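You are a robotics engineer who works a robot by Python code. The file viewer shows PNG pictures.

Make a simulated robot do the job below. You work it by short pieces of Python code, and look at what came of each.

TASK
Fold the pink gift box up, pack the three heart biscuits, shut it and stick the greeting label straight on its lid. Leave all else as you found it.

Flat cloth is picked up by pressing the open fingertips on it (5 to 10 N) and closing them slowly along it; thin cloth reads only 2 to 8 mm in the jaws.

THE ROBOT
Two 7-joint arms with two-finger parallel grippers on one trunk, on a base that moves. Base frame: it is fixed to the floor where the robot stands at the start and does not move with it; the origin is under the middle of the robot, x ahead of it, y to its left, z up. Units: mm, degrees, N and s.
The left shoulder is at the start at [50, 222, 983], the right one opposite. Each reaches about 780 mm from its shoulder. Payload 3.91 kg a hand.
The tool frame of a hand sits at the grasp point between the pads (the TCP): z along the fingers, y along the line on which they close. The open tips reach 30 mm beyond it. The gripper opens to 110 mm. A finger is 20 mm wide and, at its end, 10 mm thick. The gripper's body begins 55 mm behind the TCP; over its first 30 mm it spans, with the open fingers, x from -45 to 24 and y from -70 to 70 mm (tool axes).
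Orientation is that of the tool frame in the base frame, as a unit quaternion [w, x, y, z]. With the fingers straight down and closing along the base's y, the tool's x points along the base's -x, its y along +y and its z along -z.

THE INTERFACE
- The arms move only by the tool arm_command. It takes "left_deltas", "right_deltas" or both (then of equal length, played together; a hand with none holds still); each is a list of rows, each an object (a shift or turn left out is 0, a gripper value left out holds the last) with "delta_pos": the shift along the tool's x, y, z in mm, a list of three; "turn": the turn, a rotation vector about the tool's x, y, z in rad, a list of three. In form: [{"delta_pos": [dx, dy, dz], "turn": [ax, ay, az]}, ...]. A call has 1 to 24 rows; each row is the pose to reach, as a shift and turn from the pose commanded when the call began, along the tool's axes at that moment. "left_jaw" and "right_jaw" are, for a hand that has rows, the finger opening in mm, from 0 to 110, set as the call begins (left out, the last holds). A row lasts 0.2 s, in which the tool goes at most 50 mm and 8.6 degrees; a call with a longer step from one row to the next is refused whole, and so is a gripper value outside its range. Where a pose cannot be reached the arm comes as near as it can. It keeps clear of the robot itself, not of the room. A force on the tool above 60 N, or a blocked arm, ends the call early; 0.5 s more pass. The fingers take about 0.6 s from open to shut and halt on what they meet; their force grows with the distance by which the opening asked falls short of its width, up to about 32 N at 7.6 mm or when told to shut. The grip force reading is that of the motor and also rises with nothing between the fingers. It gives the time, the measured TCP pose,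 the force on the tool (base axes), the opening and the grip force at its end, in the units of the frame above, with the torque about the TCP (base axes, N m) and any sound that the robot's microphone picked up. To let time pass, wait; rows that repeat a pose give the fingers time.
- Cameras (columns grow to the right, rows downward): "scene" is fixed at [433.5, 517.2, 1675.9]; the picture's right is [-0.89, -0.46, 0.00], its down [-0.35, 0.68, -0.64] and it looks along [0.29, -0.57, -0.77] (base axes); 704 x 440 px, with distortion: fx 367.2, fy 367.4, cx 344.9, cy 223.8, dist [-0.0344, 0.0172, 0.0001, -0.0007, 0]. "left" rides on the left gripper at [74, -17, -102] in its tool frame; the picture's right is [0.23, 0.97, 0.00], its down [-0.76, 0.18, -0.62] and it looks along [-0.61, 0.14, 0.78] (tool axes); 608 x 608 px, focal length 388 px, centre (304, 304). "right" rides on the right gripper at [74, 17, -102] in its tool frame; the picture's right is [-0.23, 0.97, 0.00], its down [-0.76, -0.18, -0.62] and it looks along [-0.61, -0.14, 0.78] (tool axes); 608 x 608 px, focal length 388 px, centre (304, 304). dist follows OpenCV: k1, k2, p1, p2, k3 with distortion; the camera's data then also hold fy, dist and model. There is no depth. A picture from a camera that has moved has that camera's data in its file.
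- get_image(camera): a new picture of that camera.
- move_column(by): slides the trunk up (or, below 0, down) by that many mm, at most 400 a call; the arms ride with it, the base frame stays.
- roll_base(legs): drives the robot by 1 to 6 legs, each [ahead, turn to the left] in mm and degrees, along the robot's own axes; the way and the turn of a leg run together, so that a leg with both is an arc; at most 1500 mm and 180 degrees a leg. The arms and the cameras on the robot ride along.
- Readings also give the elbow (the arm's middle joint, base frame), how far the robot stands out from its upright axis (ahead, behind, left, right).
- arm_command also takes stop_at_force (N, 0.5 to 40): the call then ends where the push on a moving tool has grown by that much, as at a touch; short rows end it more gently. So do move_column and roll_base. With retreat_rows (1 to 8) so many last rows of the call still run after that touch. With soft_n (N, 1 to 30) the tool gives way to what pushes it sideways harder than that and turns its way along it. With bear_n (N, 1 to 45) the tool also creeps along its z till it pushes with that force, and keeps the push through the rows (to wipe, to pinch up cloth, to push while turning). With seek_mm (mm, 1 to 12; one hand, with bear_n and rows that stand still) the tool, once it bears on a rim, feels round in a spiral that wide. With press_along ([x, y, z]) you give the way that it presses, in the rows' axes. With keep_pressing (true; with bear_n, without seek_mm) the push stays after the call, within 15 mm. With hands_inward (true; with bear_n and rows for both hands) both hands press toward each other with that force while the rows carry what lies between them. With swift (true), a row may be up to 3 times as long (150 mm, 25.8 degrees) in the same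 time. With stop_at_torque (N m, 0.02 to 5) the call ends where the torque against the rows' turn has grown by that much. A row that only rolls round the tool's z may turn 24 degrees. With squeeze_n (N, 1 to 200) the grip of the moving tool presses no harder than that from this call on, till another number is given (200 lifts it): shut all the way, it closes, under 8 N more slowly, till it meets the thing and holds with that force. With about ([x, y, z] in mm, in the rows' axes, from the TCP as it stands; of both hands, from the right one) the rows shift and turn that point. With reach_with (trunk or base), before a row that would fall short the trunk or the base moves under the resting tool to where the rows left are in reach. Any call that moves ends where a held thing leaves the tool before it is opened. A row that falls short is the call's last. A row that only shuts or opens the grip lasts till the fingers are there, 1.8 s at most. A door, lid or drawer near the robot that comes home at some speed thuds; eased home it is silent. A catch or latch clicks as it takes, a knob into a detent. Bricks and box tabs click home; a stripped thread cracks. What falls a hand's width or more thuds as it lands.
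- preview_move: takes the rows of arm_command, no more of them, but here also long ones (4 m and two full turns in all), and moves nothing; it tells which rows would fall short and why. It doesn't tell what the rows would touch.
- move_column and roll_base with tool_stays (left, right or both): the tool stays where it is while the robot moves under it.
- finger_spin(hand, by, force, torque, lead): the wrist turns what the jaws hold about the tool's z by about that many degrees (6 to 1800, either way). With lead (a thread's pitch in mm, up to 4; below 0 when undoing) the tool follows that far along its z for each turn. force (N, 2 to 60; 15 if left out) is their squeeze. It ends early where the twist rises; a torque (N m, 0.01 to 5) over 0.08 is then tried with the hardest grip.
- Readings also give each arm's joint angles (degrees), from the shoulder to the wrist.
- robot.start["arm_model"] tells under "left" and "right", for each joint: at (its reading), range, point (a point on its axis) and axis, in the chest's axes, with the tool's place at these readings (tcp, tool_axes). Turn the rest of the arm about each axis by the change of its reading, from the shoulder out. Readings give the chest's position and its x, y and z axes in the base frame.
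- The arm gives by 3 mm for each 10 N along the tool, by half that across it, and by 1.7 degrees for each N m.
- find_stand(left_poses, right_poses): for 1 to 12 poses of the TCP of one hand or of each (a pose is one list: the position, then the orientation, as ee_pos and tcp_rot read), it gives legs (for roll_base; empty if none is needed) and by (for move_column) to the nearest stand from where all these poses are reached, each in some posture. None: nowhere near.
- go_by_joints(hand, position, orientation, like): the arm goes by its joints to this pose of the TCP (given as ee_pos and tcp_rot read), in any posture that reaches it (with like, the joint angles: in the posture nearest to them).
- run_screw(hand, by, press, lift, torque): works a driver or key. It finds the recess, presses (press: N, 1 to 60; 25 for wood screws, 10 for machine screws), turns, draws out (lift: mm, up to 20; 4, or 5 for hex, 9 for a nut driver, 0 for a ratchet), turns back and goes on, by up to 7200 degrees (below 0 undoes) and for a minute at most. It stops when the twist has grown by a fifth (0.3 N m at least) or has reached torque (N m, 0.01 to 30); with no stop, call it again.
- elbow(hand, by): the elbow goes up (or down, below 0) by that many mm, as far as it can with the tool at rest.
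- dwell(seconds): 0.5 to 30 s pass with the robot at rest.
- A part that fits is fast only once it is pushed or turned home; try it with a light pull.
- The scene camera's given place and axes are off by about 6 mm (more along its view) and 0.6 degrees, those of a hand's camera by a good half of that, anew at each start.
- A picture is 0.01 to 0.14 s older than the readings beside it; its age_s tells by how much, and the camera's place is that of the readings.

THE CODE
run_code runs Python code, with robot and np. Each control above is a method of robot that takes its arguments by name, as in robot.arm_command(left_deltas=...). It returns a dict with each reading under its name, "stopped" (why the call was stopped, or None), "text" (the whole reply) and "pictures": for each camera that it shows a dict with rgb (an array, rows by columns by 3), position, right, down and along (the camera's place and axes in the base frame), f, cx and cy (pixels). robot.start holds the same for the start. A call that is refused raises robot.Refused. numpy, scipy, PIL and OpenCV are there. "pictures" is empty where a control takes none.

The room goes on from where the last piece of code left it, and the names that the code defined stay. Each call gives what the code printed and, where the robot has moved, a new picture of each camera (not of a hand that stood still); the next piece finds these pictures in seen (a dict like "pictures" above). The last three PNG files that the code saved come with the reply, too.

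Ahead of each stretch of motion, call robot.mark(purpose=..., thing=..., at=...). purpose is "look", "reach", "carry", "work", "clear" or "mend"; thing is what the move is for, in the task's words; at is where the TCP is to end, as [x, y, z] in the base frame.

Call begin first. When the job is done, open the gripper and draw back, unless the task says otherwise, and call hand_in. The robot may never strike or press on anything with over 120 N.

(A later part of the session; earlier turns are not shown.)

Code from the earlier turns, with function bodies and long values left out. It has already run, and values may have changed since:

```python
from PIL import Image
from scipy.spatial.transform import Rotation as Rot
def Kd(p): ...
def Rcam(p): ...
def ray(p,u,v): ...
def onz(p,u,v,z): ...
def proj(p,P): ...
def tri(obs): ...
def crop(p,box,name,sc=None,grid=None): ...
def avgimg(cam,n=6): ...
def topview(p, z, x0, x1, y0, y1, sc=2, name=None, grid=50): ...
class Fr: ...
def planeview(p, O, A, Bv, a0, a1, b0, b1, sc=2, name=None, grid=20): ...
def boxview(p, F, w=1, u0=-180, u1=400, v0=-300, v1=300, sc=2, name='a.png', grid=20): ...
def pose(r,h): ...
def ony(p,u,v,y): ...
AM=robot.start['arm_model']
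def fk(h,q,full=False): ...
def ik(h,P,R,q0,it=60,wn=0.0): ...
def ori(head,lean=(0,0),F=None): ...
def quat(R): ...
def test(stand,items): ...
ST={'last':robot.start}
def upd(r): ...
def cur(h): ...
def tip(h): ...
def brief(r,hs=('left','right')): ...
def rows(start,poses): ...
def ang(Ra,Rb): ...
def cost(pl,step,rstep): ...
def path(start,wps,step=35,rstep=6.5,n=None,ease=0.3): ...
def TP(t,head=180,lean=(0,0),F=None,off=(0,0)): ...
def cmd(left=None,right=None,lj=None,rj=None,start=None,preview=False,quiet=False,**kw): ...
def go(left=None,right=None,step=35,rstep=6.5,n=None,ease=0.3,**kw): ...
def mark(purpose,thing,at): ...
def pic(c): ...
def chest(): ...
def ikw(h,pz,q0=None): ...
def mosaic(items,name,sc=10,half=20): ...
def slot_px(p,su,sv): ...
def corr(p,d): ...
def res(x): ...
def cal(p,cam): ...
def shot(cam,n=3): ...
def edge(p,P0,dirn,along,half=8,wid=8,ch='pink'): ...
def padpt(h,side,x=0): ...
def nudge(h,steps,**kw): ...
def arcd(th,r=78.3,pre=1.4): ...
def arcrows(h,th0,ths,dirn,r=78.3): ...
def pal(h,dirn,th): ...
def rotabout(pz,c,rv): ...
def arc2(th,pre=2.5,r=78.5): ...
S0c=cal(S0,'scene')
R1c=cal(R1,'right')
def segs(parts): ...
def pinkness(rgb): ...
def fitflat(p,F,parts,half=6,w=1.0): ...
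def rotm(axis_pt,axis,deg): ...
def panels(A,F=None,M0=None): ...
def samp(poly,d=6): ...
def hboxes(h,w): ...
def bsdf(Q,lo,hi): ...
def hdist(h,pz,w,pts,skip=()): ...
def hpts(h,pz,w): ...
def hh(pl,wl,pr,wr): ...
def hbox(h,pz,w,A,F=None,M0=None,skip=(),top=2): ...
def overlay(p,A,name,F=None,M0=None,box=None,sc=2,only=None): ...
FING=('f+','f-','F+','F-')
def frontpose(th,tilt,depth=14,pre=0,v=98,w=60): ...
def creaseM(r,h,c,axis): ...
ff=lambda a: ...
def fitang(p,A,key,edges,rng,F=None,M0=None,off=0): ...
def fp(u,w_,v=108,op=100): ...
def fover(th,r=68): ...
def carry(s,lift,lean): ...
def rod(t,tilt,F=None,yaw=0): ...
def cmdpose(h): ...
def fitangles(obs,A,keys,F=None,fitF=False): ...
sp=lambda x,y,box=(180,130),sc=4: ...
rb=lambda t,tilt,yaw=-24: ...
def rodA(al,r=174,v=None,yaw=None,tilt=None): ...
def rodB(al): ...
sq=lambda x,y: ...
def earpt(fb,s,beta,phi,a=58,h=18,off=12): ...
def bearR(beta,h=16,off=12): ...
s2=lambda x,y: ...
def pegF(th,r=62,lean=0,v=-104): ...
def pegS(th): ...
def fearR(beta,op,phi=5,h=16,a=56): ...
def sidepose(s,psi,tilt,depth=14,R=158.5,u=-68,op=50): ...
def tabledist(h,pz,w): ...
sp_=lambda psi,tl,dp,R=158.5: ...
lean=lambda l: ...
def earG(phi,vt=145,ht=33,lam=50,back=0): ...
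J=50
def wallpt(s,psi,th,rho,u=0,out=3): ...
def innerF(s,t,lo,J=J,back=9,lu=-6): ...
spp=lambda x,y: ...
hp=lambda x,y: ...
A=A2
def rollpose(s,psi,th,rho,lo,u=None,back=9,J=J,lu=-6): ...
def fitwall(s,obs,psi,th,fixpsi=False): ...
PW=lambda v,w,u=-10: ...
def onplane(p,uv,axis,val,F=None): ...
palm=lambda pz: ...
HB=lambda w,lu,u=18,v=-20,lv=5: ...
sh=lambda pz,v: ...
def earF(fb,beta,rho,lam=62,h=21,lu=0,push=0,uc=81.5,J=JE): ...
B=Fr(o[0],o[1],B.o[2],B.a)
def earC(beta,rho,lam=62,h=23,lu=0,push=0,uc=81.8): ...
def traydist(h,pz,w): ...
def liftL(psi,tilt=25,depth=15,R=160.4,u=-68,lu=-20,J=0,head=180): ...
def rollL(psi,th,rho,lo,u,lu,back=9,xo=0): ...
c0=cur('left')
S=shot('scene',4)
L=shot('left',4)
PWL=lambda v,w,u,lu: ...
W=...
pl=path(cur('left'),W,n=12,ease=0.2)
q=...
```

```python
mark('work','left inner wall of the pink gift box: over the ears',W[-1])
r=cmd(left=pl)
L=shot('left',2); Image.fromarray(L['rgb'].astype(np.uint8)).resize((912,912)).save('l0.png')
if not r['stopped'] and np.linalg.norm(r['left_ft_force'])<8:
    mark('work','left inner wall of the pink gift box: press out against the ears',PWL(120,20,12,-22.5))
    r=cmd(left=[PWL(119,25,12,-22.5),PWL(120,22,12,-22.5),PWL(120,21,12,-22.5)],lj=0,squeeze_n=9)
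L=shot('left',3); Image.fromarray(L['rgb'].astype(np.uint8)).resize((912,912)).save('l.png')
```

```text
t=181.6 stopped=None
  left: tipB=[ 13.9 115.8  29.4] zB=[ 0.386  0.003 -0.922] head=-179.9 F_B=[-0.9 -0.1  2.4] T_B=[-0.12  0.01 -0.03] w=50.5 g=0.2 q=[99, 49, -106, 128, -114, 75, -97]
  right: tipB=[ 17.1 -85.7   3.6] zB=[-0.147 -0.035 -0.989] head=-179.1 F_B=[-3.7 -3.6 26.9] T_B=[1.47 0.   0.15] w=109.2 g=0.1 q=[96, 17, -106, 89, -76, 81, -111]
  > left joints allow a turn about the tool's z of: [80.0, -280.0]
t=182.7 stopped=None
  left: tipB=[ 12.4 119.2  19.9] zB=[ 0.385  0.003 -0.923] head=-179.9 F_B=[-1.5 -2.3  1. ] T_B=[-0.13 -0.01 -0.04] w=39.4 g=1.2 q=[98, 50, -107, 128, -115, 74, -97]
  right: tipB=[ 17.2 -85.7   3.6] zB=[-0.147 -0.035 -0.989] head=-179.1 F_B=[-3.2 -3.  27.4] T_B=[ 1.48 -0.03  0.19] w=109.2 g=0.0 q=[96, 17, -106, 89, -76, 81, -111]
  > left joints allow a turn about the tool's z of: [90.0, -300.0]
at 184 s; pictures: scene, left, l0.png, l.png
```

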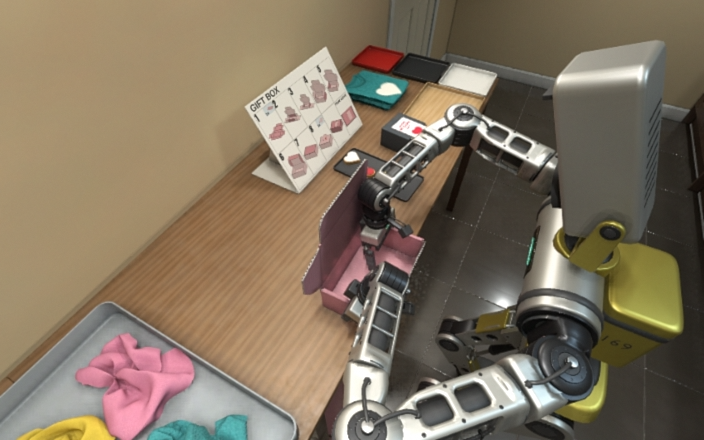

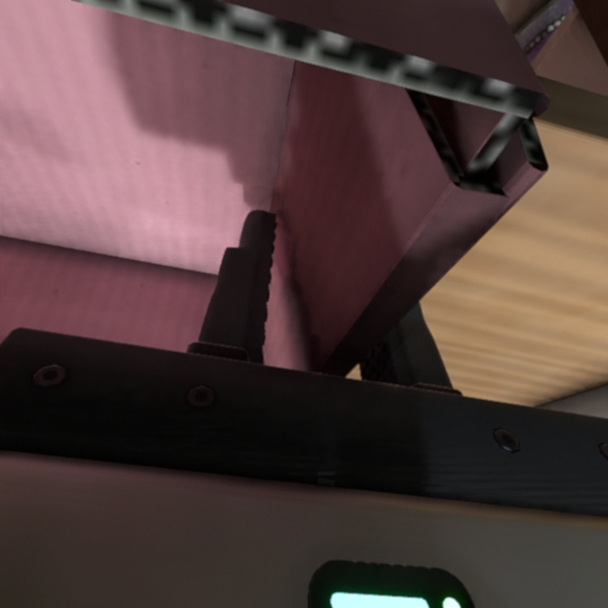

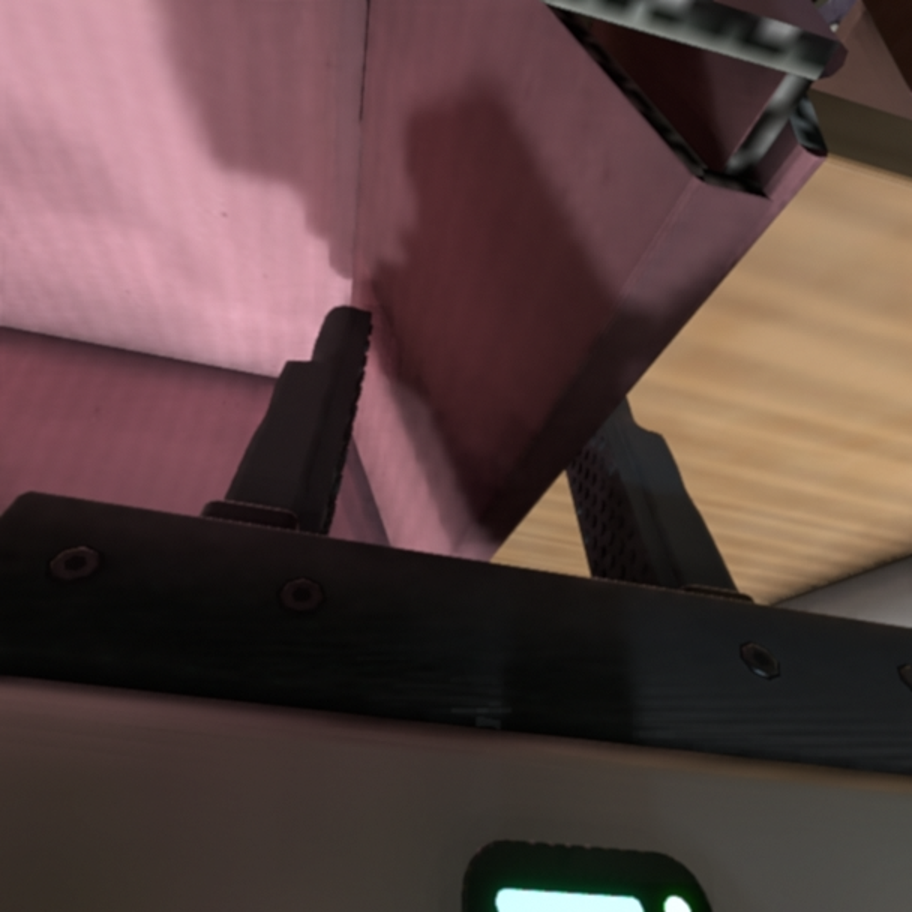

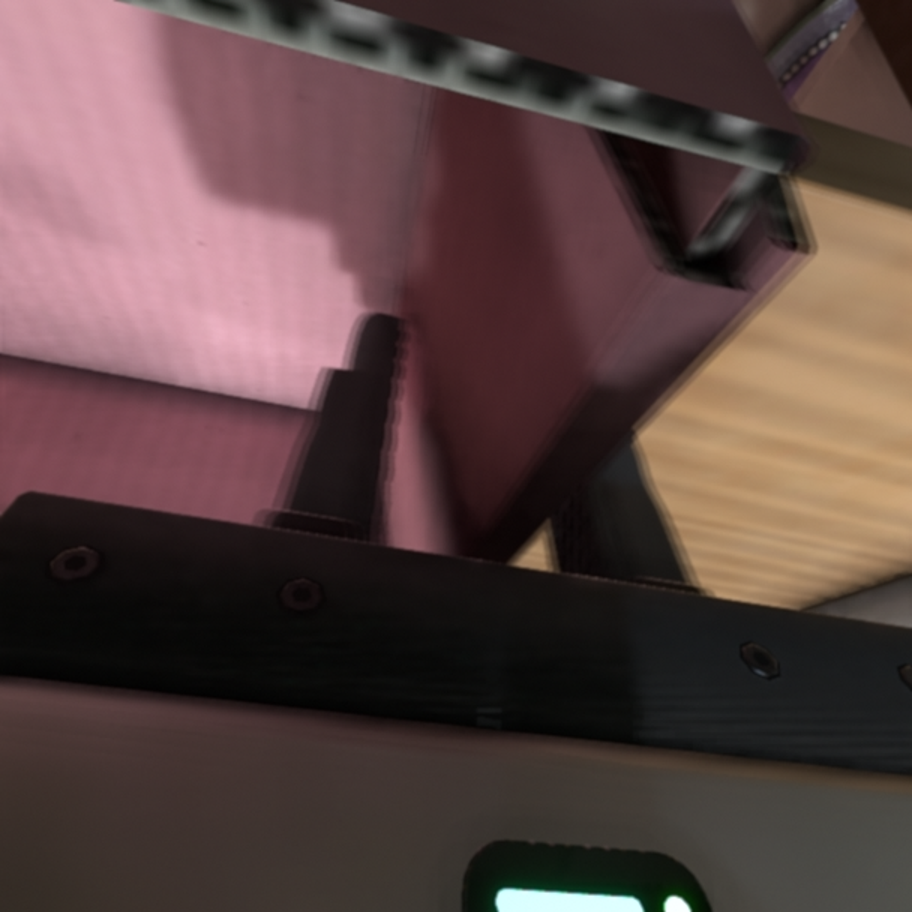

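```python
r=cmd(left=[cur('left')],lj=0,squeeze_n=200)
c0=cur('left'); d=(c0[1].T@np.array([0,0,-1.])).round(4).tolist()
if 7<r['left_grip_width']<11:
    mark('work','left inner wall of the pink gift box: press down till its tabs click',PWL(120,8.6,12,-22.5))
    r=cmd(left=[(c0[0]+B.D(0,0,-3),c0[1]),(c0[0]+B.D(0,0,-6),c0[1])],lj=0,squeeze_n=6)
    c0=cur('left')
    r=cmd(left=[c0]*7,bear_n=40,press_along=d)
    print(palm(cur('left')).round(1))
L=shot('left',3); p=dict(L); p['rgb']=(255*(np.clip(L['rgb']/255.,0,1)**0.6)).astype(np.uint8); Image.fromarray(p['rgb']).resize((912,912)).save('l.png')
```

```text
t=185.2 stopped=None
  left: tipB=[ 11.3 121.8  20.6] zB=[ 0.381  0.007 -0.925] head=-179.7 F_B=[1.1 3.1 3.2] T_B=[ 0.09 -0.07  0.21] w=8.8 g=32.0 q=[100, 49, -108, 128, -114, 74, -97]
  right: tipB=[ 17.1 -86.2   3.6] zB=[-0.145 -0.033 -0.989] head=-179.2 F_B=[-3.1 -0.6 26.8] T_B=[ 1.5  -0.04  0.18] w=109.4 g=0.1 q=[97, 18, -105, 90, -76, 81, -111]
  > left joints allow a turn about the tool's z of: [90.0, -300.0]
t=186.1 stopped=None
  left: tipB=[ 11.7 120.6  17. ] zB=[ 0.392  0.009 -0.92 ] head=-179.8 F_B=[-0.7  5.   7.1] T_B=[-0.04 -0.03  0.12] w=9.7 g=6.7 q=[99, 49, -109, 128, -116, 74, -96]
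  right: tipB=[ 17.  -86.2   3.6] zB=[-0.145 -0.031 -0.989] head=-179.2 F_B=[-2.8 -1.5 27. ] T_B=[ 1.52 -0.03  0.15] w=109.4 g=0.1 q=[97, 18, -105, 89, -76, 81, -111]
  > left joints allow a turn about the tool's z of: [80.0, -280.0]
  > heard: click, click
t=187.6 stopped=None
  left: tipB=[ 11.  120.    7.2] zB=[ 0.371  0.007 -0.929] head=-179.7 F_B=[-3.6 10.9 40. ] T_B=[0.04 1.22 0.16] w=9.7 g=6.9 q=[98, 49, -109, 127, -116, 73, -97]
  right: tipB=[ 16.8 -86.3   3.6] zB=[-0.137 -0.034 -0.99 ] head=-179.4 F_B=[ 1.7 -0.3 24.9] T_B=[ 1.42 -0.15  0.02] w=109.5 g=0.1 q=[96, 17, -106, 89, -76, 81, -111]
  > left joints allow a turn about the tool's z of: [90.0, -310.0]
[-42.8 119.3  77.3]
at 188 s; pictures: scene, left, l.png
```

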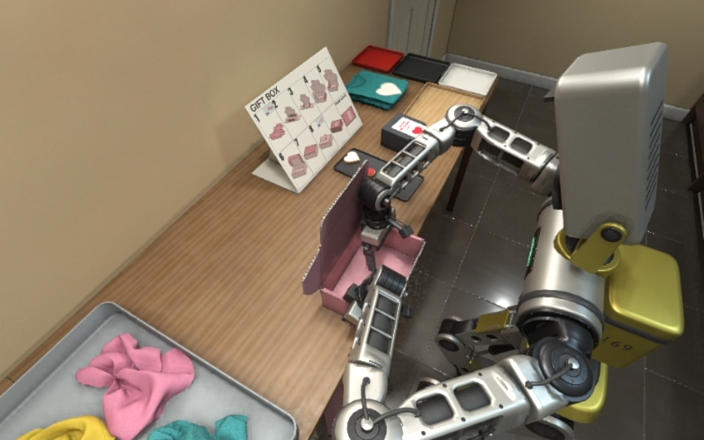

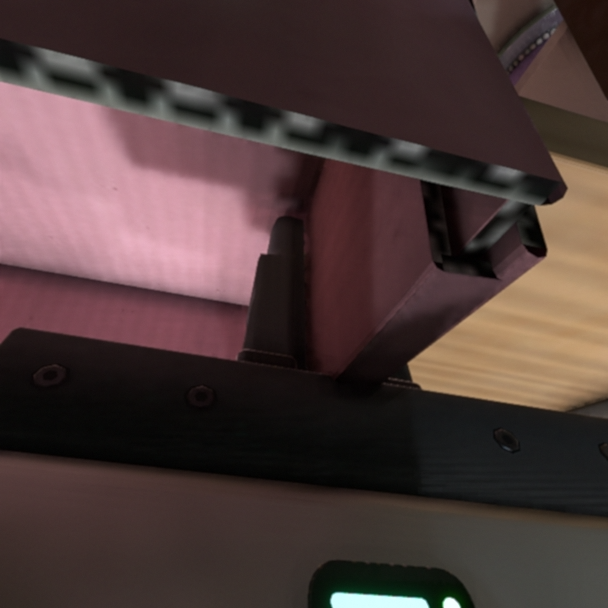

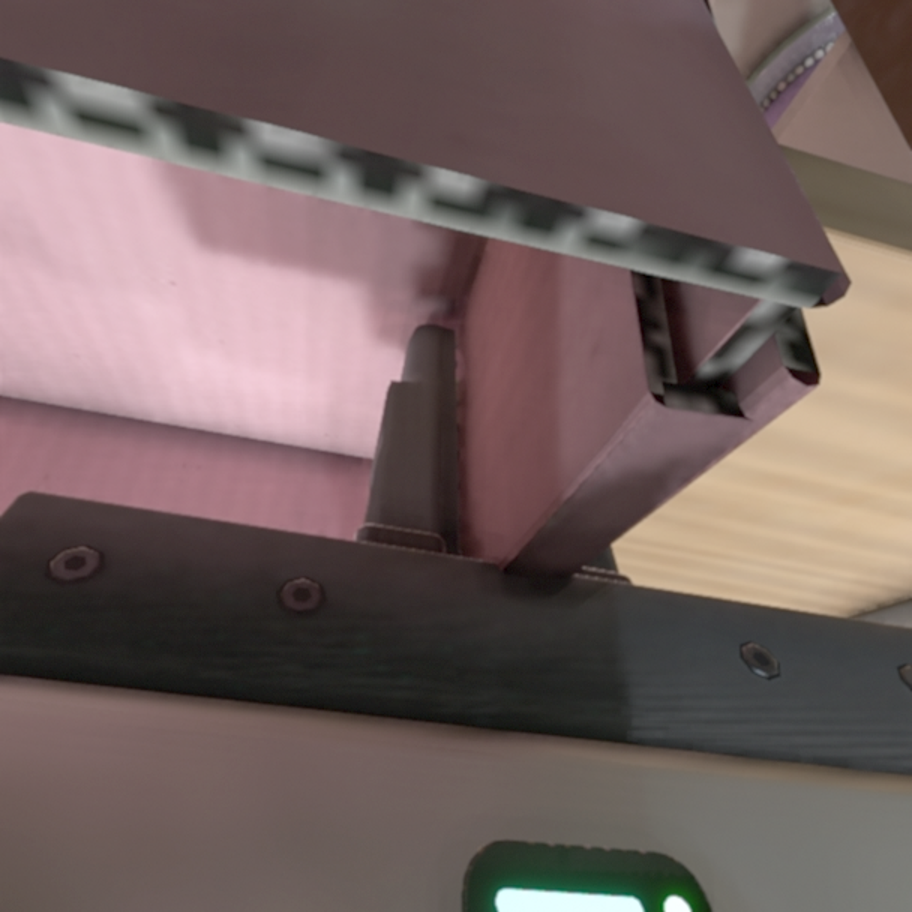

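```python
A.update(inL=180,sideL=90,feL=90,beL=90)
HU,HW=82.5,78.
def lidfr(eps):
    e=np.radians(eps); return np.array([-np.cos(e),0,np.sin(e)]),np.array([-np.sin(e),0,-np.cos(e)])
def mkpose(F,t,z,x):
    R=F.R@np.c_[x,np.cross(z,x),z]; return (F.P(t)-30*R[:,2],R)
def dustP(s,eps,dl,d=104,l=34,lam=18,back=0,F=None):
    F=F or B; e,n=lidfr(eps); v=np.array([0,s,0.]); a=np.radians(dl); r_=v*np.cos(a)+n*np.sin(a); k=np.radians(lam)
    z=-(np.cos(k)*e+np.sin(k)*r_); x=-np.cos(k)*r_+np.sin(k)*e
    return mkpose(F,np.array([HU,s*112,HW])+d*e+l*r_-back*z,z,x)
def tuckP(s,eps,tau,lt=40,vt=85,mu=0,back=0,F=None):
    F=F or B; e,n=lidfr(eps); v=np.array([0,s,0.]); a=np.radians(tau); t_=e*np.cos(a)+n*np.sin(a); k=np.radians(mu)
    z=-v*np.cos(k)-t_*np.sin(k); x=-t_*np.cos(k)+v*np.sin(k)
    return mkpose(F,np.array([HU,0,HW])+153.7*e+lt*t_+vt*v-back*z,z,x)
def chain(h,poses,q0,dz=0,dx=0):
    q=q0; out=[]; lo,hi=np.array(AM[h]['range']).T
    for pz in poses:
        q,e1,e2=ikw(h,(pz[0]-np.array([dx,0,dz]),pz[1]),q); m=np.minimum(q-lo,hi-q); out.append((q.round().astype(int).tolist(),round(e1+e2,1),int(m.min()),int(m.argmin())+1))
    return out
qL0=[95,45,-105,90,-60,80,-40]; qR0=[95,45,-105,90,-60,80,-40]
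seq=[(80,0),(80,30),(80,60),(80,93),(65,93),(50,93),(34,93)]
for x0 in (660,690,720):
  for dz in (0,100):
    F=Fr(x0,0,B.o[2],0)
    o=chain('left',[dustP(1,e,d,F=F) for e,d in seq],qL0,dz)
    t=chain('left',[tuckP(1,e,d,F=F) for e,d in [(40,0),(40,35),(40,70),(38,100),(28,102),(20,95)]],[90,60,-100,90,-30,80,40],dz)
    print(x0,dz,'dust',[(a[1],a[2],a[3]) for a in o],'\n       tuck',[(a[1],a[2],a[3]) for a in t])
    if x0==690: print([a[0] for a in o]); print([a[0] for a in t])
```

```text
660 0 dust [(np.float64(0.0), 34, 6), (np.float64(0.0), 39, 6), (np.float64(0.0), 37, 4), (np.float64(0.0), 33, 6), (np.float64(0.0), 19, 4), (np.float64(0.0), 6, 4), (np.float64(0.0), 2, 5)] 
       tuck [(np.float64(0.0), 33, 4), (np.float64(0.0), 32, 4), (np.float64(0.0), 34, 4), (np.float64(0.0), 39, 4), (np.float64(0.0), 40, 4), (np.float64(0.0), 40, 4)]
660 100 dust [(np.float64(0.0), 43, 6), (np.float64(0.0), 41, 4), (np.float64(0.0), 33, 4), (np.float64(0.0), 33, 4), (np.float64(0.0), 18, 4), (np.float64(0.0), 5, 5), (np.float64(19.1), 0, 3)] 
       tuck [(np.float64(0.0), 40, 4), (np.float64(0.0), 40, 4), (np.float64(0.0), 45, 4), (np.float64(0.0), 50, 4), (np.float64(0.0), 53, 4), (np.float64(0.0), 54, 4)]
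690 0 dust [(np.float64(0.0), 33, 6), (np.float64(0.0), 39, 6), (np.float64(0.0), 39, 6), (np.float64(0.0), 34, 6), (np.float64(0.0), 25, 4), (np.float64(0.0), 12, 4), (np.float64(0.0), 0, 5)] 
       tuck [(np.float64(0.0), 40, 4), (np.float64(0.0), 39, 4), (np.float64(0.0), 42, 4), (np.float64(0.0), 46, 4), (np.float64(0.0), 47, 4), (np.float64(0.0), 47, 4)]
[[107, 35, -94, 73, -70, 81, -53], [107, 41, -92, 89, -81, 75, -12], [108, 40, -93, 99, -92, 76, 30], [113, 32, -98, 99, -96, 81, 71], [111, 37, -101, 119, -117, 79, 89], [111, 36, -112, 131, -142, 82, 109], [116, 19, -138, 135, -163, 92, 140]]
[[75, 62, -82, 103, -5, 50, 36], [64, 62, -72, 104, -11, 50, 2], [54, 59, -63, 102, -17, 52, -31], [48, 55, -56, 97, -23, 55, -61], [42, 54, -53, 97, -26, 56, -75], [38, 53, -52, 97, -27, 56, -78]]
690 100 dust [(np.float64(0.0), 42, 6), (np.float64(0.0), 47, 6), (np.float64(0.0), 40, 4), (np.float64(0.0), 37, 6), (np.float64(0.0), 24, 4), (np.float64(0.0), 5, 5), (np.float64(18.6), 0, 3)] 
       tuck [(np.float64(0.0), 47, 4), (np.float64(0.0), 48, 4), (np.float64(0.0), 52, 4), (np.float64(0.0), 54, 6), (np.float64(0.0), 52, 6), (np.float64(0.0), 51, 6)]
[[95, 38, -92, 79, -79, 72, -52], [93, 43, -90, 94, -93, 68, -10], [93, 42, -92, 103, -106, 70, 34], [98, 33, -98, 103, -111, 77, 77], [98, 36, -107, 119, -134, 76, 97], [102, 29, -127, 127, -158, 80, 123], [104, 5, -147, 125, -164, 95, 157]]
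[[62, 58, -83, 96, -5, 53, 22], [51, 57, -72, 96, -12, 53, -11], [43, 53, -64, 92, -19, 56, -44], [38, 48, -56, 86, -25, 60, -74], [33, 46, -53, 83, -28, 62, -87], [30, 45, -51, 82, -30, 63, -90]]
720 0 dust [(np.float64(0.0), 32, 6), (np.float64(0.0), 39, 6), (np.float64(0.0), 39, 6), (np.float64(0.0), 35, 6), (np.float64(0.0), 32, 4), (np.float64(0.0), 18, 4), (np.float64(0.3), 0, 5)] 
       tuck [(np.float64(0.0), 48, 4), (np.float64(0.0), 47, 4), (np.float64(0.0), 50, 4), (np.float64(0.0), 55, 4), (np.float64(0.0), 55, 6), (np.float64(0.0), 55, 4)]
720 100 dust [(np.float64(0.0), 41, 6), (np.float64(0.0), 47, 6), (np.float64(0.0), 46, 6), (np.float64(0.0), 39, 6), (np.float64(0.0), 30, 5), (np.float64(0.0), 6, 5), (np.float64(17.2), 0, 3)] 
       tuck [(np.float64(0.0), 55, 4), (np.float64(0.0), 55, 4), (np.float64(0.0), 55, 6), (np.float64(0.0), 50, 6), (np.float64(0.0), 49, 6), (np.float64(0.0), 48, 6)]
at 188 s; pictures: none, as the robot has not moved
```

```python
for x0 in (700,730,760):
  for dz in (-120,-60,0):
    row=[]
    for lam,d in ((8,112),(14,107)):
        F=Fr(x0,0,B.o[2],0)
        o=chain('left',[dustP(1,e,dl,d=d,lam=lam,F=F) for e,dl in [(80,0),(80,30),(80,60),(80,93),(65,93),(50,93),(42,93),(35,93)]],qL0,dz)
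        row.append([(float(a[1]),a[2],a[3]) for a in (o[0],o[3],o[-2],o[-1])])
    print(x0,dz,row)
F=Fr(730,0,B.o[2],0)
for lam,d in ((8,112),(14,107)):
    for e,dl in ((80,0),(80,45),(80,93),(50,93),(35,93)):
        A5={**A,'back':88,'lid':180-88-e,'dustL':dl,'dustR':dl,'tuck':0}
        print(lam,e,dl,hbox('left',dustP(1,e,dl,d=d,lam=lam,F=F),3,A5,F=F,skip=FING,top=3))
```

```text
700 -120 [[(0.0, 18, 6), (0.0, 23, 6), (0.0, 17, 4), (0.0, 11, 4)], [(0.0, 20, 6), (0.0, 27, 6), (0.0, 14, 4), (0.0, 9, 4)]]
700 -60 [[(0.0, 24, 6), (0.0, 27, 6), (0.0, 13, 4), (0.0, 8, 4)], [(0.0, 26, 6), (0.0, 30, 6), (0.0, 11, 4), (0.0, 7, 4)]]
700 0 [[(0.0, 29, 6), (0.0, 31, 6), (0.0, 12, 4), (0.0, 9, 4)], [(0.0, 31, 6), (0.0, 33, 6), (0.0, 11, 4), (0.0, 4, 5)]]
730 -120 [[(0.0, 14, 6), (0.0, 23, 6), (0.0, 23, 4), (0.0, 17, 4)], [(0.0, 17, 6), (0.0, 27, 6), (0.0, 20, 4), (0.0, 14, 4)]]
730 -60 [[(0.0, 22, 6), (0.0, 27, 6), (0.0, 19, 4), (0.0, 14, 4)], [(0.0, 25, 6), (0.0, 30, 6), (0.0, 17, 4), (0.0, 12, 5)]]
730 0 [[(0.0, 28, 6), (0.0, 31, 6), (0.0, 18, 4), (0.0, 10, 5)], [(0.0, 30, 6), (0.0, 33, 6), (0.0, 14, 5), (0.0, 3, 5)]]
760 -120 [[(18.3, 0, 4), (132.5, 0, 2), (303.6, 0, 2), (326.7, 0, 2)], [(20.5, 0, 4), (140.2, 0, 2), (316.3, 0, 2), (167.7, 0, 3)]]
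760 -60 [[(0.0, 17, 4), (0.0, 27, 6), (0.0, 26, 4), (0.0, 20, 5)], [(0.0, 21, 6), (0.0, 31, 6), (0.0, 23, 5), (0.0, 12, 5)]]
760 0 [[(0.0, 26, 6), (0.0, 31, 6), (0.0, 23, 5), (0.0, 11, 5)], [(0.0, 28, 6), (0.0, 34, 6), (0.0, 14, 5), (0.0, 3, 5)]]
8 80 0 tuck/cam:12.7 lid/body:50.8 dustL/body:57.3
8 80 45 tuck/cam:16.5 lid/body:50.8 dustL/body:57.2
8 80 93 tuck/body:18.1 lid/body:49.5 dustL/body:57.2
8 50 93 tuck/body:18.0 lid/body:49.3 dustL/body:57.0
8 35 93 tuck/body:18.0 lid/body:49.2 front/body:53.3
14 80 0 tuck/cam:16.1 lid/body:51.9 dustL/body:56.1
14 80 45 tuck/cam:18.0 lid/body:51.8 dustL/body:56.1
14 80 93 tuck/cam:17.4 lid/body:49.9 dustL/body:56.0
14 50 93 tuck/cam:17.2 lid/body:49.7 dustL/body:55.9
14 35 93 tuck/cam:17.1 front/body:41.7 feL/body:42.8
at 188 s; pictures: none, as the robot has not moved
```

```python
print(S0c['position'],R1c['position'])
topview(S0c,868,600,920,-440,-240,sc=3,name='a.png',grid=20); topview(R1c,868,600,920,-440,-240,sc=3,name='b.png',grid=20)
a=Image.open('a.png'); b=Image.open('b.png'); im=Image.new('RGB',(a.size[0]*2,a.size[1])); im.paste(a,(0,0)); im.paste(b,(a.size[0],0)); im.save('a.png')
Image.fromarray(R1c['rgb'].astype(np.uint8)).resize((1216,1216),Image.BICUBIC).save('b.png')
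```

```text
[ 434.00477197  517.72807843 1674.59192611] [ 638.88326955 -283.95484831 1315.02101327]
at 188 s; pictures: a.png, b.png
```

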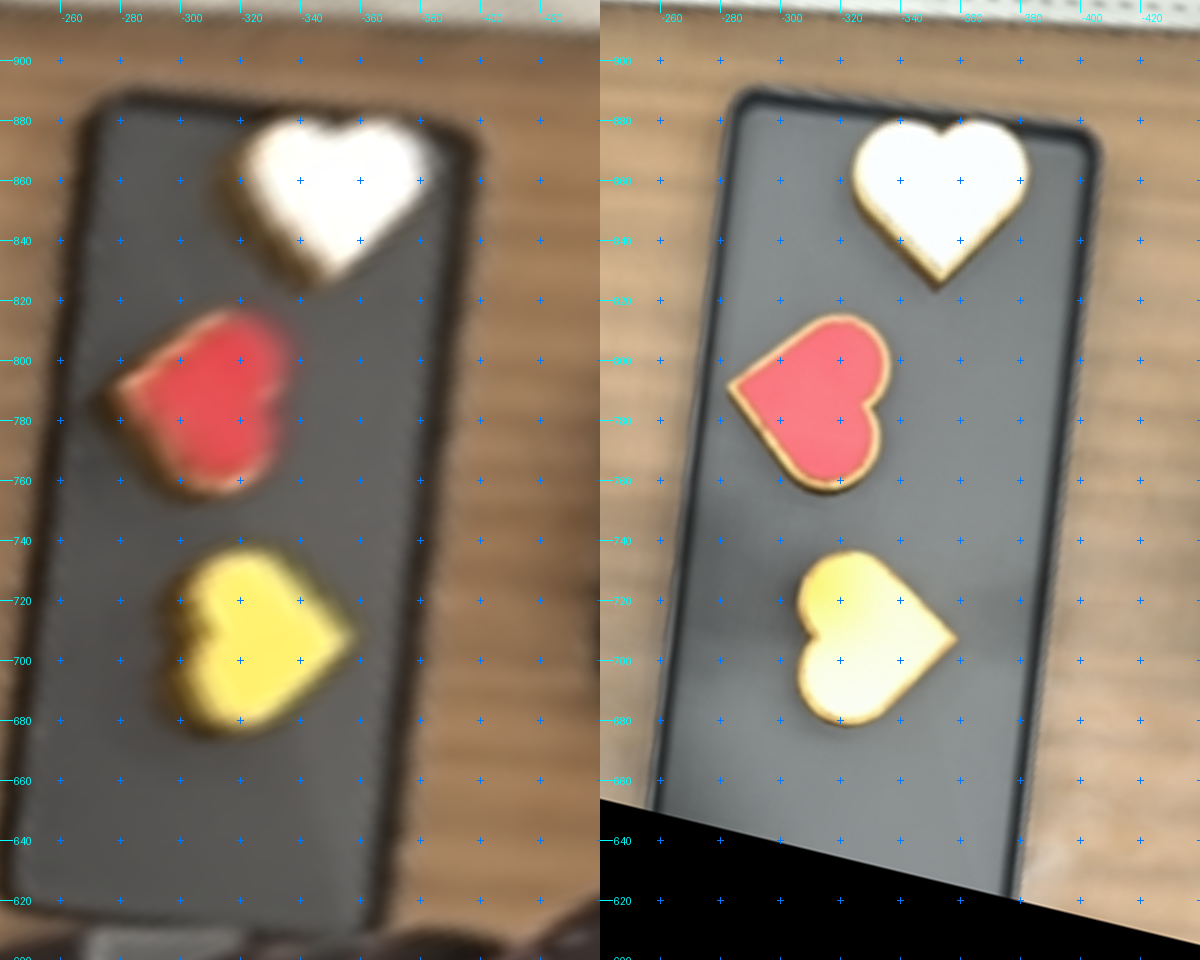

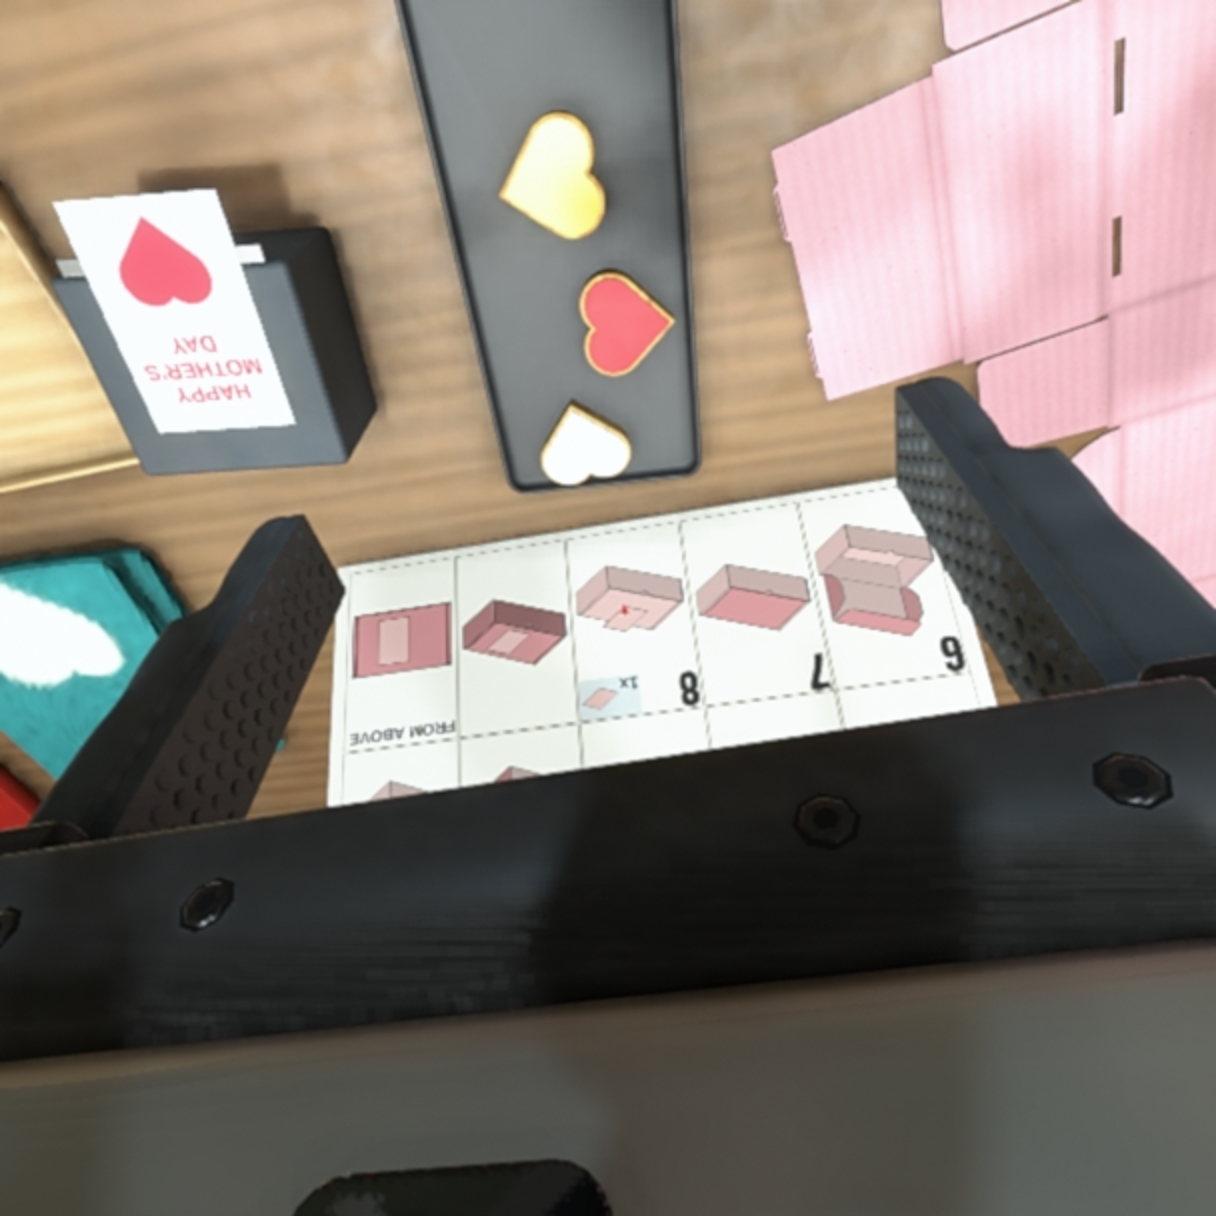

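```python
def cmdpose(h,k=0.43):
    p,R=cur(h); F=np.array(ST['last'][h+'_ft_force']); Tq=np.array(ST['last'][h+'_torque'])
    return (p-k*F,Rot.from_rotvec(np.radians(-1.9*Tq)).as_matrix()@R)
W0=Fr(0,0,0,0)
sr=cmdpose('right'); sl=cmdpose('left')
Wr=[HB(12,5,16,-26,3),HB(55,-3,8,-28,2),HB(112,-5,-4,-34,0),TP((-8,-200,135),180,(-3,0))]
pr=path(sr,Wr,n=10,ease=0.25)
l0=cur('left'); pl=path(sl,[l0],n=2); pl=pl+[pl[-1]]*(len(pr)-2)
A.update(lid=14)
for pz in pr: print(B.inv(pz[0]+30*pz[1][:,2]).round(0),hbox('right',pz,110,A,skip=('blk',),top=4),hh(l0,9,pz,110)[0],ikw('right',pz)[0].round())
```

```text
[ 16. -86.  11.] tuck/wrist:-29.9 lid/wrist:-26.7 dustR/body:-12.9 base/f+:6.0 57.2 [  96.   18. -103.   91.  -80.   83. -107.]
[ 14. -86.  30.] tuck/wrist:-21.4 lid/wrist:-11.0 dustR/body:-10.5 sideR/F-:15.5 59.4 [  99.   19. -103.   95.  -81.   83. -104.]
[  9. -88.  52.] tuck/wrist:-5.6 dustR/body:-5.2 lid/wrist:8.3 sideR/f-:18.1 62.8 [ 103.   21. -102.  101.  -82.   82. -101.]
[  3. -89.  80.] dustR/body:-1.0 tuck/wrist:6.4 lid/body:16.2 sideR/f-:21.0 65.9 [ 107.   22. -102.  104.  -79.   82.  -99.]
[ -3. -93. 108.] dustR/body:1.4 tuck/wrist:13.8 lid/body:22.3 sideR/f-:37.9 70.7 [ 111.   24. -101.  106.  -76.   83.  -99.]
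[  -6. -102.  119.] dustR/body:8.3 tuck/wrist:14.9 lid/body:23.5 sideR/f-:52.5 80.3 [ 113.   26. -101.  107.  -75.   83. -100.]
[  -7. -122.  127.] dustR/body:13.7 tuck/wrist:14.4 lid/body:23.6 inR/f+:68.7 100.6 [ 114.   30. -101.  109.  -73.   84. -102.]
[  -8. -148.  132.] tuck/body:14.6 dustR/body:16.8 lid/body:23.4 inR/f+:58.0 125.9 [ 115.   34. -101.  111.  -73.   85. -105.]
[  -8. -174.  134.] tuck/body:13.3 dustR/body:17.9 lid/body:22.8 inR/f+:55.2 152.1 [ 116.   39. -102.  112.  -73.   86. -108.]
[  -8. -200.  135.] dustR/body:17.7 tuck/body:26.2 lid/body:28.2 sideR/f+:57.1 178.3 [ 116.   44. -102.  114.  -73.   88. -111.]
at 188 s; pictures: none, as the robot has not moved
```

```python
Wr=[HB(12,3,14,-26,3),HB(50,-5,2,-28,2),HB(108,-6,-10,-34,0),TP((-8,-200,135),180,(-3,0))]
pr=path(sr,Wr,n=10,ease=0.25)
mark('clear','base of the pink gift box',Wr[-1])
r=cmd(left=pl,right=pr,start={'left':sl,'right':sr})
S=shot('scene',4); R_=shot('right',3)
fl=fitang(S,A,'lid',[('tuck',3),('dustL',4),('dustL',5)],np.arange(-15,20,1.)); print(fl)
overlay(S,{**A,'lid':fl[0][0]},'s.png',box=(270,130,440,390),sc=5)
```

```text
t=190.2 stopped=None
  left: tipB=[ 11.4 124.5   5.9] zB=[ 0.337  0.006 -0.941] head=-179.8 F_B=[ 0.2 -0.5  3.8] T_B=[-0.08  0.25  0.04] w=9.7 g=5.7 q=[98, 49, -108, 126, -113, 73, -99]
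  right: tipB=[  -5.5 -203.8  134.5] zB=[ 0.04  -0.006 -0.999] head=179.9 F_B=[-0.7 -0.1 -0.7] T_B=[-0.04  0.01 -0.04] w=109.6 g=0.0 q=[113, 45, -98, 114, -74, 91, -111]
  > left joints allow a turn about the tool's z of: [80.0, -280.0]
  > right joints allow a turn about the tool's z of: [300.0, -60.0]
[(9.0, 856), (7.0, 360), (15.0, 120)]
at 190 s; pictures: scene, right, s.png
```

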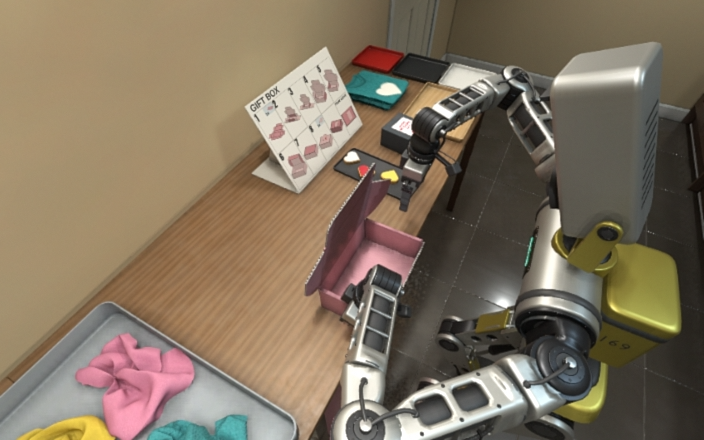

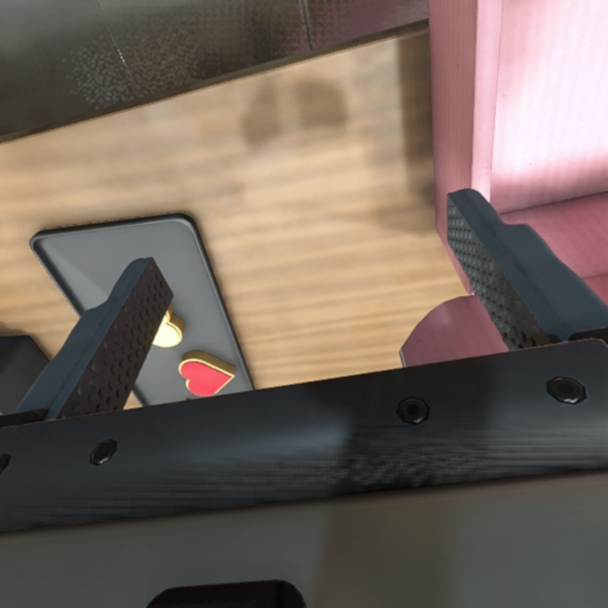

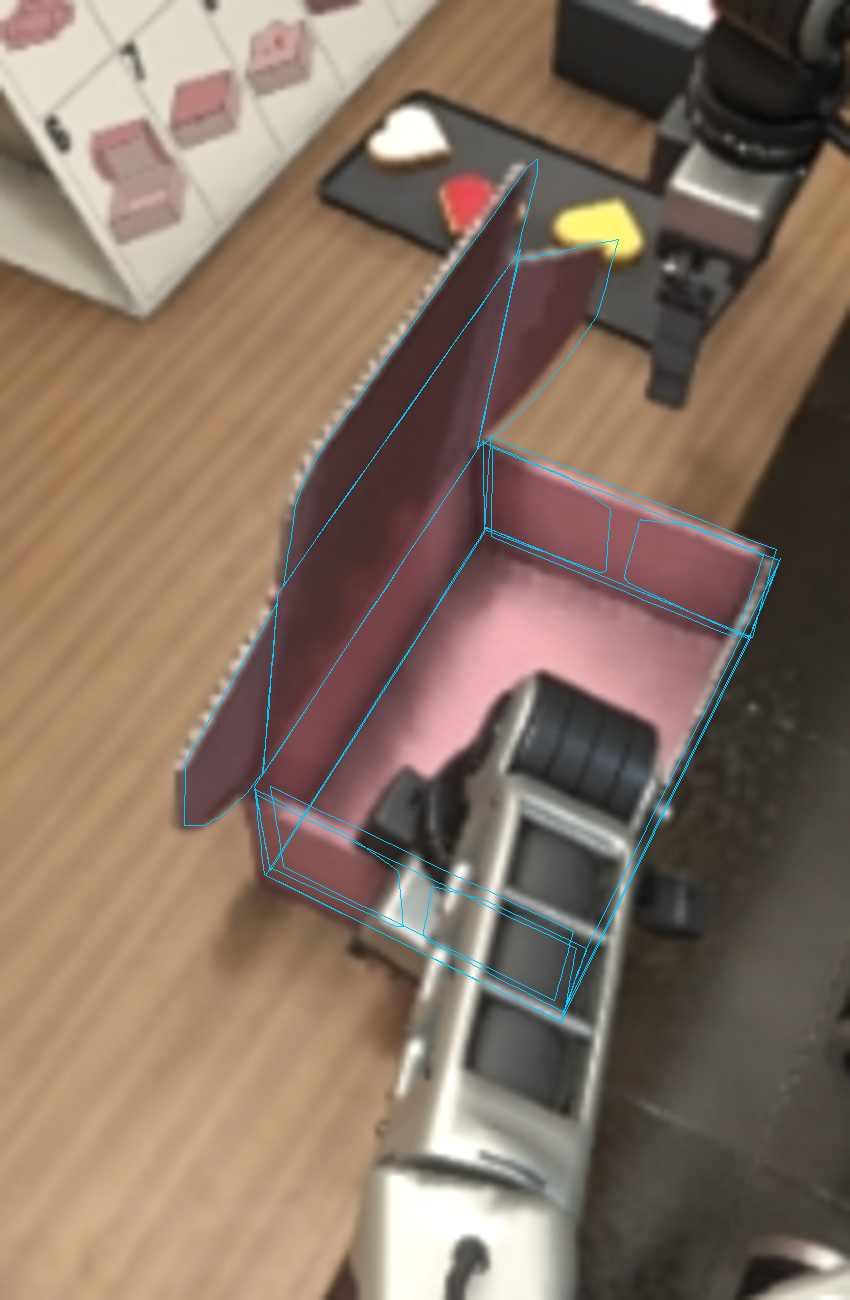

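```python
o=B.P(0.5,4.3,0); B=Fr(o[0],o[1],B.o[2],B.a); A.update(lid=9,dustR=16)
BN=Fr(725,-5,B.o[2],0)
l0=cur('left'); n=12
def carry(pz,F0,F1,dz=0):
    return (F1.P(F0.inv(pz[0]))+np.array([0,0,dz]),F1.R@F0.R.T@pz[1])
tt=np.arange(1,n+1)/n; ts=np.clip((tt*n-1)/(n-1),0,1); ts=ts-0.8*np.sin(2*np.pi*ts)/(2*np.pi)
Fs=[Fr(*(B.o+(BN.o-B.o)*t),B.a*(1-t)) for t in ts]
pl=[carry(l0,B,F,1.5) for F in Fs]
BIS={'white':((862,-353.3),180),'yellow':((707.5,-324.5),90),'red':((786,-317.3),83)}
def bisP(k,z): (x,y),hd=BIS[k]; return TP((x,y,z),hd,F=W0)
Wr=[TP((625,-255,985),179,(-2,0),F=W0),TP((760,-335,965),180,F=W0),bisP('white',915)]
pr=path(cur('right'),Wr,n=n,ease=0.3)
for F,a,b in zip(Fs,pl,pr): print((b[0]+30*b[1][:,2]).round(0),hbox('right',b,67,A,F=F,top=2),ikw('right',b)[0].round(),ikw('left',a)[0].round())
cmd(left=pl,right=pr,preview=True); print(ikw('right',bisP('white',858)))
```

```text
[ 593. -185.  986.] dustR/body:21.4 lid/body:55.8 [ 117.   48. -103.  113.  -73.   89. -116.] [  91.   51. -100.  126. -114.   78. -101.]
[ 601. -210.  986.] dustR/body:23.4 lid/body:75.8 [ 117.   51. -103.  111.  -74.   90. -121.] [  91.   50. -100.  126. -114.   78. -102.]
[ 613. -236.  985.] dustR/body:37.3 lid/body:97.7 [ 116.   54. -104.  108.  -75.   91. -126.] [  92.   49. -100.  124. -114.   77. -102.]
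[ 629. -261.  985.] dustR/body:54.9 lid/body:117.2 [ 115.   55. -104.  104.  -76.   92. -132.] [  92.   48. -100.  122. -113.   77. -103.]
[ 656. -285.  982.] dustR/body:70.7 lid/body:134.6 [ 113.   55. -104.   96.  -77.   93. -139.] [  92.   45. -101.  118. -112.   76. -104.]
[ 692. -307.  978.] dustR/body:84.1 lid/body:149.2 [ 110.   51. -103.   84.  -78.   94. -148.] [  92.   42. -101.  113. -111.   75. -105.]
[ 730. -325.  971.] dustR/body:92.8 lid/body:158.7 [ 106.   46. -100.   70.  -80.   94. -156.] [  92.   39. -101.  108. -110.   74. -107.]
[ 765. -336.  964.] dustR/body:96.2 lid/body:162.2 [ 102.   39.  -97.   55.  -82.   95. -164.] [  92.   36. -101.  103. -109.   74. -109.]
[ 794. -344.  953.] dustR/body:98.3 lid/body:163.7 [  98.   31.  -93.   37.  -87.   96. -172.] [  92.   34. -101.   98. -108.   73. -111.]
[ 820. -349.  940.] dustR/body:101.9 lid/body:165.0 [  95.   19.  -91.   15.  -90.   94. -172.] [  92.   32. -100.   95. -108.   73. -112.]
[ 842. -352.  927.] dustR/body:107.3 lid/body:167.0 [  94.   22.  -91.   19.  -89.   91. -172.] [  92.   31. -100.   94. -107.   72. -113.]
[ 862. -353.  915.] dustR/body:114.2 lid/body:169.8 [  93.   21.  -91.   19.  -89.   88. -171.] [  92.   31. -100.   93. -107.   72. -113.]
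right hand would fall short: row 10, 11, 12 (row 10: joint 7 at its end (1 is at the shoulder); short by 28.0 mm and 0.0 degrees; no clear posture reaches the last pose from here; it does with the base 100.0 mm ahead and 0.0 to the left; it does with the tool turned by [0.0, -30.0, 0.0] degrees about the base axes; with reach_with the robot looks for a place from which the rows are in reach)
(array([  87.14756537,   21.34638026,  -90.69027318,   19.1887339 ,
        -89.11776472,   82.857524  , -171.03114134]), np.float64(35.27662874348573), np.float64(11.9759144575639))
at 190 s; pictures: scene
```

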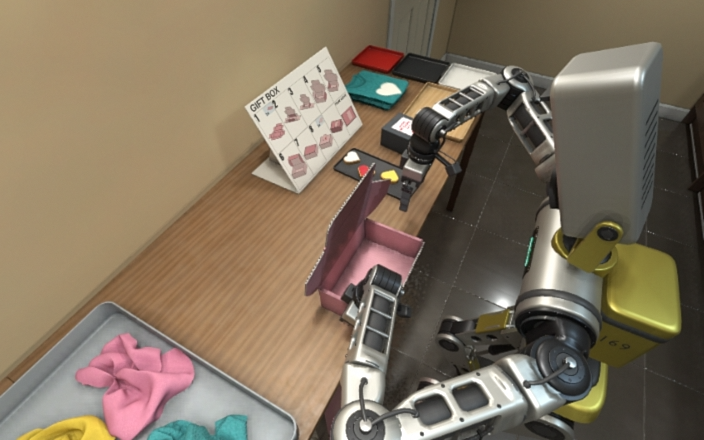

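```python
def bisP(k,z,lu=0):
    (x,y),hd=BIS[k]; return TP((x,y,z),hd,(lu,0),F=W0)
for lu in (-16,-20,-24):
    print(lu,[ (ikw('right',bisP('white',z,lu),[102,39,-97,55,-82,95,-150])[0].round().tolist(),round(ikw('right',bisP('white',z,lu),[102,39,-97,55,-82,95,-150])[1],1)) for z in (915,860)])
print(ikw('right',bisP('red',858),[102,39,-97,55,-82,95,-60]))
LW=-22
pre=bisP('white',862,LW); pre=(pre[0]-50*pre[1][:,2]+np.array([0,0,5]),pre[1])
Wr=[TP((625,-255,985),179,(-5,0),F=W0),TP((750,-335,962),180,(-16,0),F=W0),pre]
pr=path(cur('right'),Wr,n=n,ease=0.3)
for F,a,b in zip(Fs,pl,pr): print((b[0]+30*b[1][:,2]).round(0),hbox('right',b,67,A,F=F,top=1),ikw('right',b)[0].round())
cmd(left=pl,right=pr,preview=True); cmd(right=pr+[bisP('white',862,LW)],preview=True);
```

```text
-16 [([92.0, 29.0, -91.0, 33.0, -90.0, 76.0, -172.0], np.float64(0.2)), ([87.0, 29.0, -91.0, 33.0, -90.0, 70.0, -172.0], np.float64(0.2))]
-20 [([93.0, 35.0, -93.0, 44.0, -91.0, 71.0, -171.0], np.float64(0.0)), ([87.0, 34.0, -93.0, 43.0, -91.0, 65.0, -171.0], np.float64(0.0))]
-24 [([93.0, 39.0, -95.0, 52.0, -92.0, 66.0, -166.0], np.float64(0.0)), ([88.0, 38.0, -96.0, 51.0, -92.0, 60.0, -166.0], np.float64(0.0))]
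(array([ 89.66011812,  33.20613763, -96.63478926,  48.01851579,
       -85.63803584,  84.75803599, -68.49183393]), np.float64(3.314512409159136e-13), np.float64(3.2719397439822885e-14))
[ 593. -184.  986.] dustR/body:22.6 [ 117.   48. -103.  114.  -73.   89. -115.]
[ 600. -207.  986.] dustR/body:24.3 [ 117.   52. -103.  113.  -75.   90. -119.]
[ 611. -232.  986.] dustR/body:35.2 [ 116.   55. -103.  111.  -77.   91. -124.]
[ 626. -256.  985.] dustR/body:52.2 [ 115.   57. -102.  108.  -79.   91. -129.]
[ 650. -281.  983.] dustR/body:68.3 [ 112.   59. -101.  104.  -82.   90. -135.]
[ 683. -304.  977.] dustR/body:82.0 [ 109.   59.  -98.   98.  -86.   88. -141.]
[ 719. -323.  970.] dustR/body:91.4 [ 105.   57.  -96.   90.  -89.   85. -147.]
[ 752. -336.  961.] dustR/body:95.5 [ 102.   54.  -96.   83.  -91.   81. -151.]
[ 780. -343.  951.] dustR/body:97.1 [ 100.   51.  -95.   76.  -92.   77. -155.]
[ 804. -349.  938.] dustR/body:98.5 [  98.   48.  -96.   69.  -92.   74. -158.]
[ 824. -352.  926.] dustR/body:99.5 [  96.   45.  -96.   63.  -92.   71. -161.]
[ 843. -353.  913.] dustR/body:99.7 [  94.   42.  -95.   57.  -92.   68. -164.]
every row is in reach
every row is in reach
at 190 s; pictures: scene
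```

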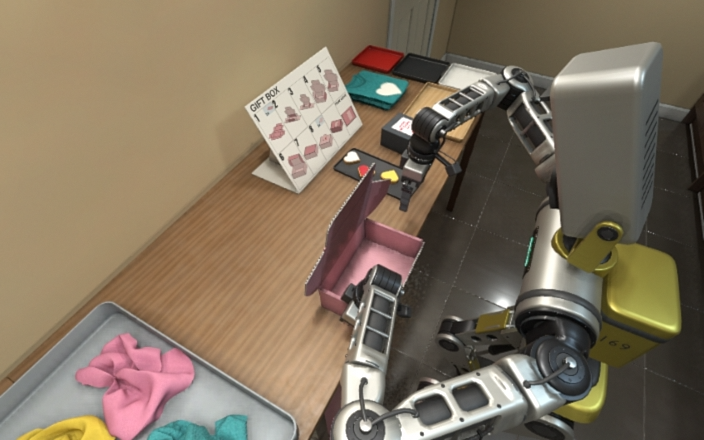

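```python
mark('carry','pink gift box: back onto the table',pl[-1])
r=cmd(left=pl,right=pr,lj=0,rj=70,squeeze_n=200)
B=BN
S=shot('scene',4); R_=shot('right',4)
overlay(S,A,'s.png',box=(240,110,410,370),sc=5)
topview(R_,868,740,920,-430,-250,sc=5,name='b.png',grid=10);
```

```text
t=193.6 stopped=None
  left: tipB=[133.8  72.4   7.7] zB=[ 0.341  0.013 -0.94 ] head=-178.8 F_B=[ 0.9  0.4 -0.7] T_B=[0.06 0.03 0.04] w=9.1 g=31.7 q=[95, 30, -104, 94, -106, 70, -112]
  right: tipB=[ 254.2 -390.4   59.6] zB=[ 0.371  0.002 -0.929] head=-178.7 F_B=[-1.1 -0.6  0.6] T_B=[-0.01 -0.   -0.01] w=69.5 g=0.0 q=[96, 42, -100, 58, -89, 66, -163]
  > left joints allow a turn about the tool's z of: [60.0, -320.0]
  > right joints allow a turn about the tool's z of: [330.0, 0.0]
at 194 s; pictures: scene, right, left, s.png, b.png
```

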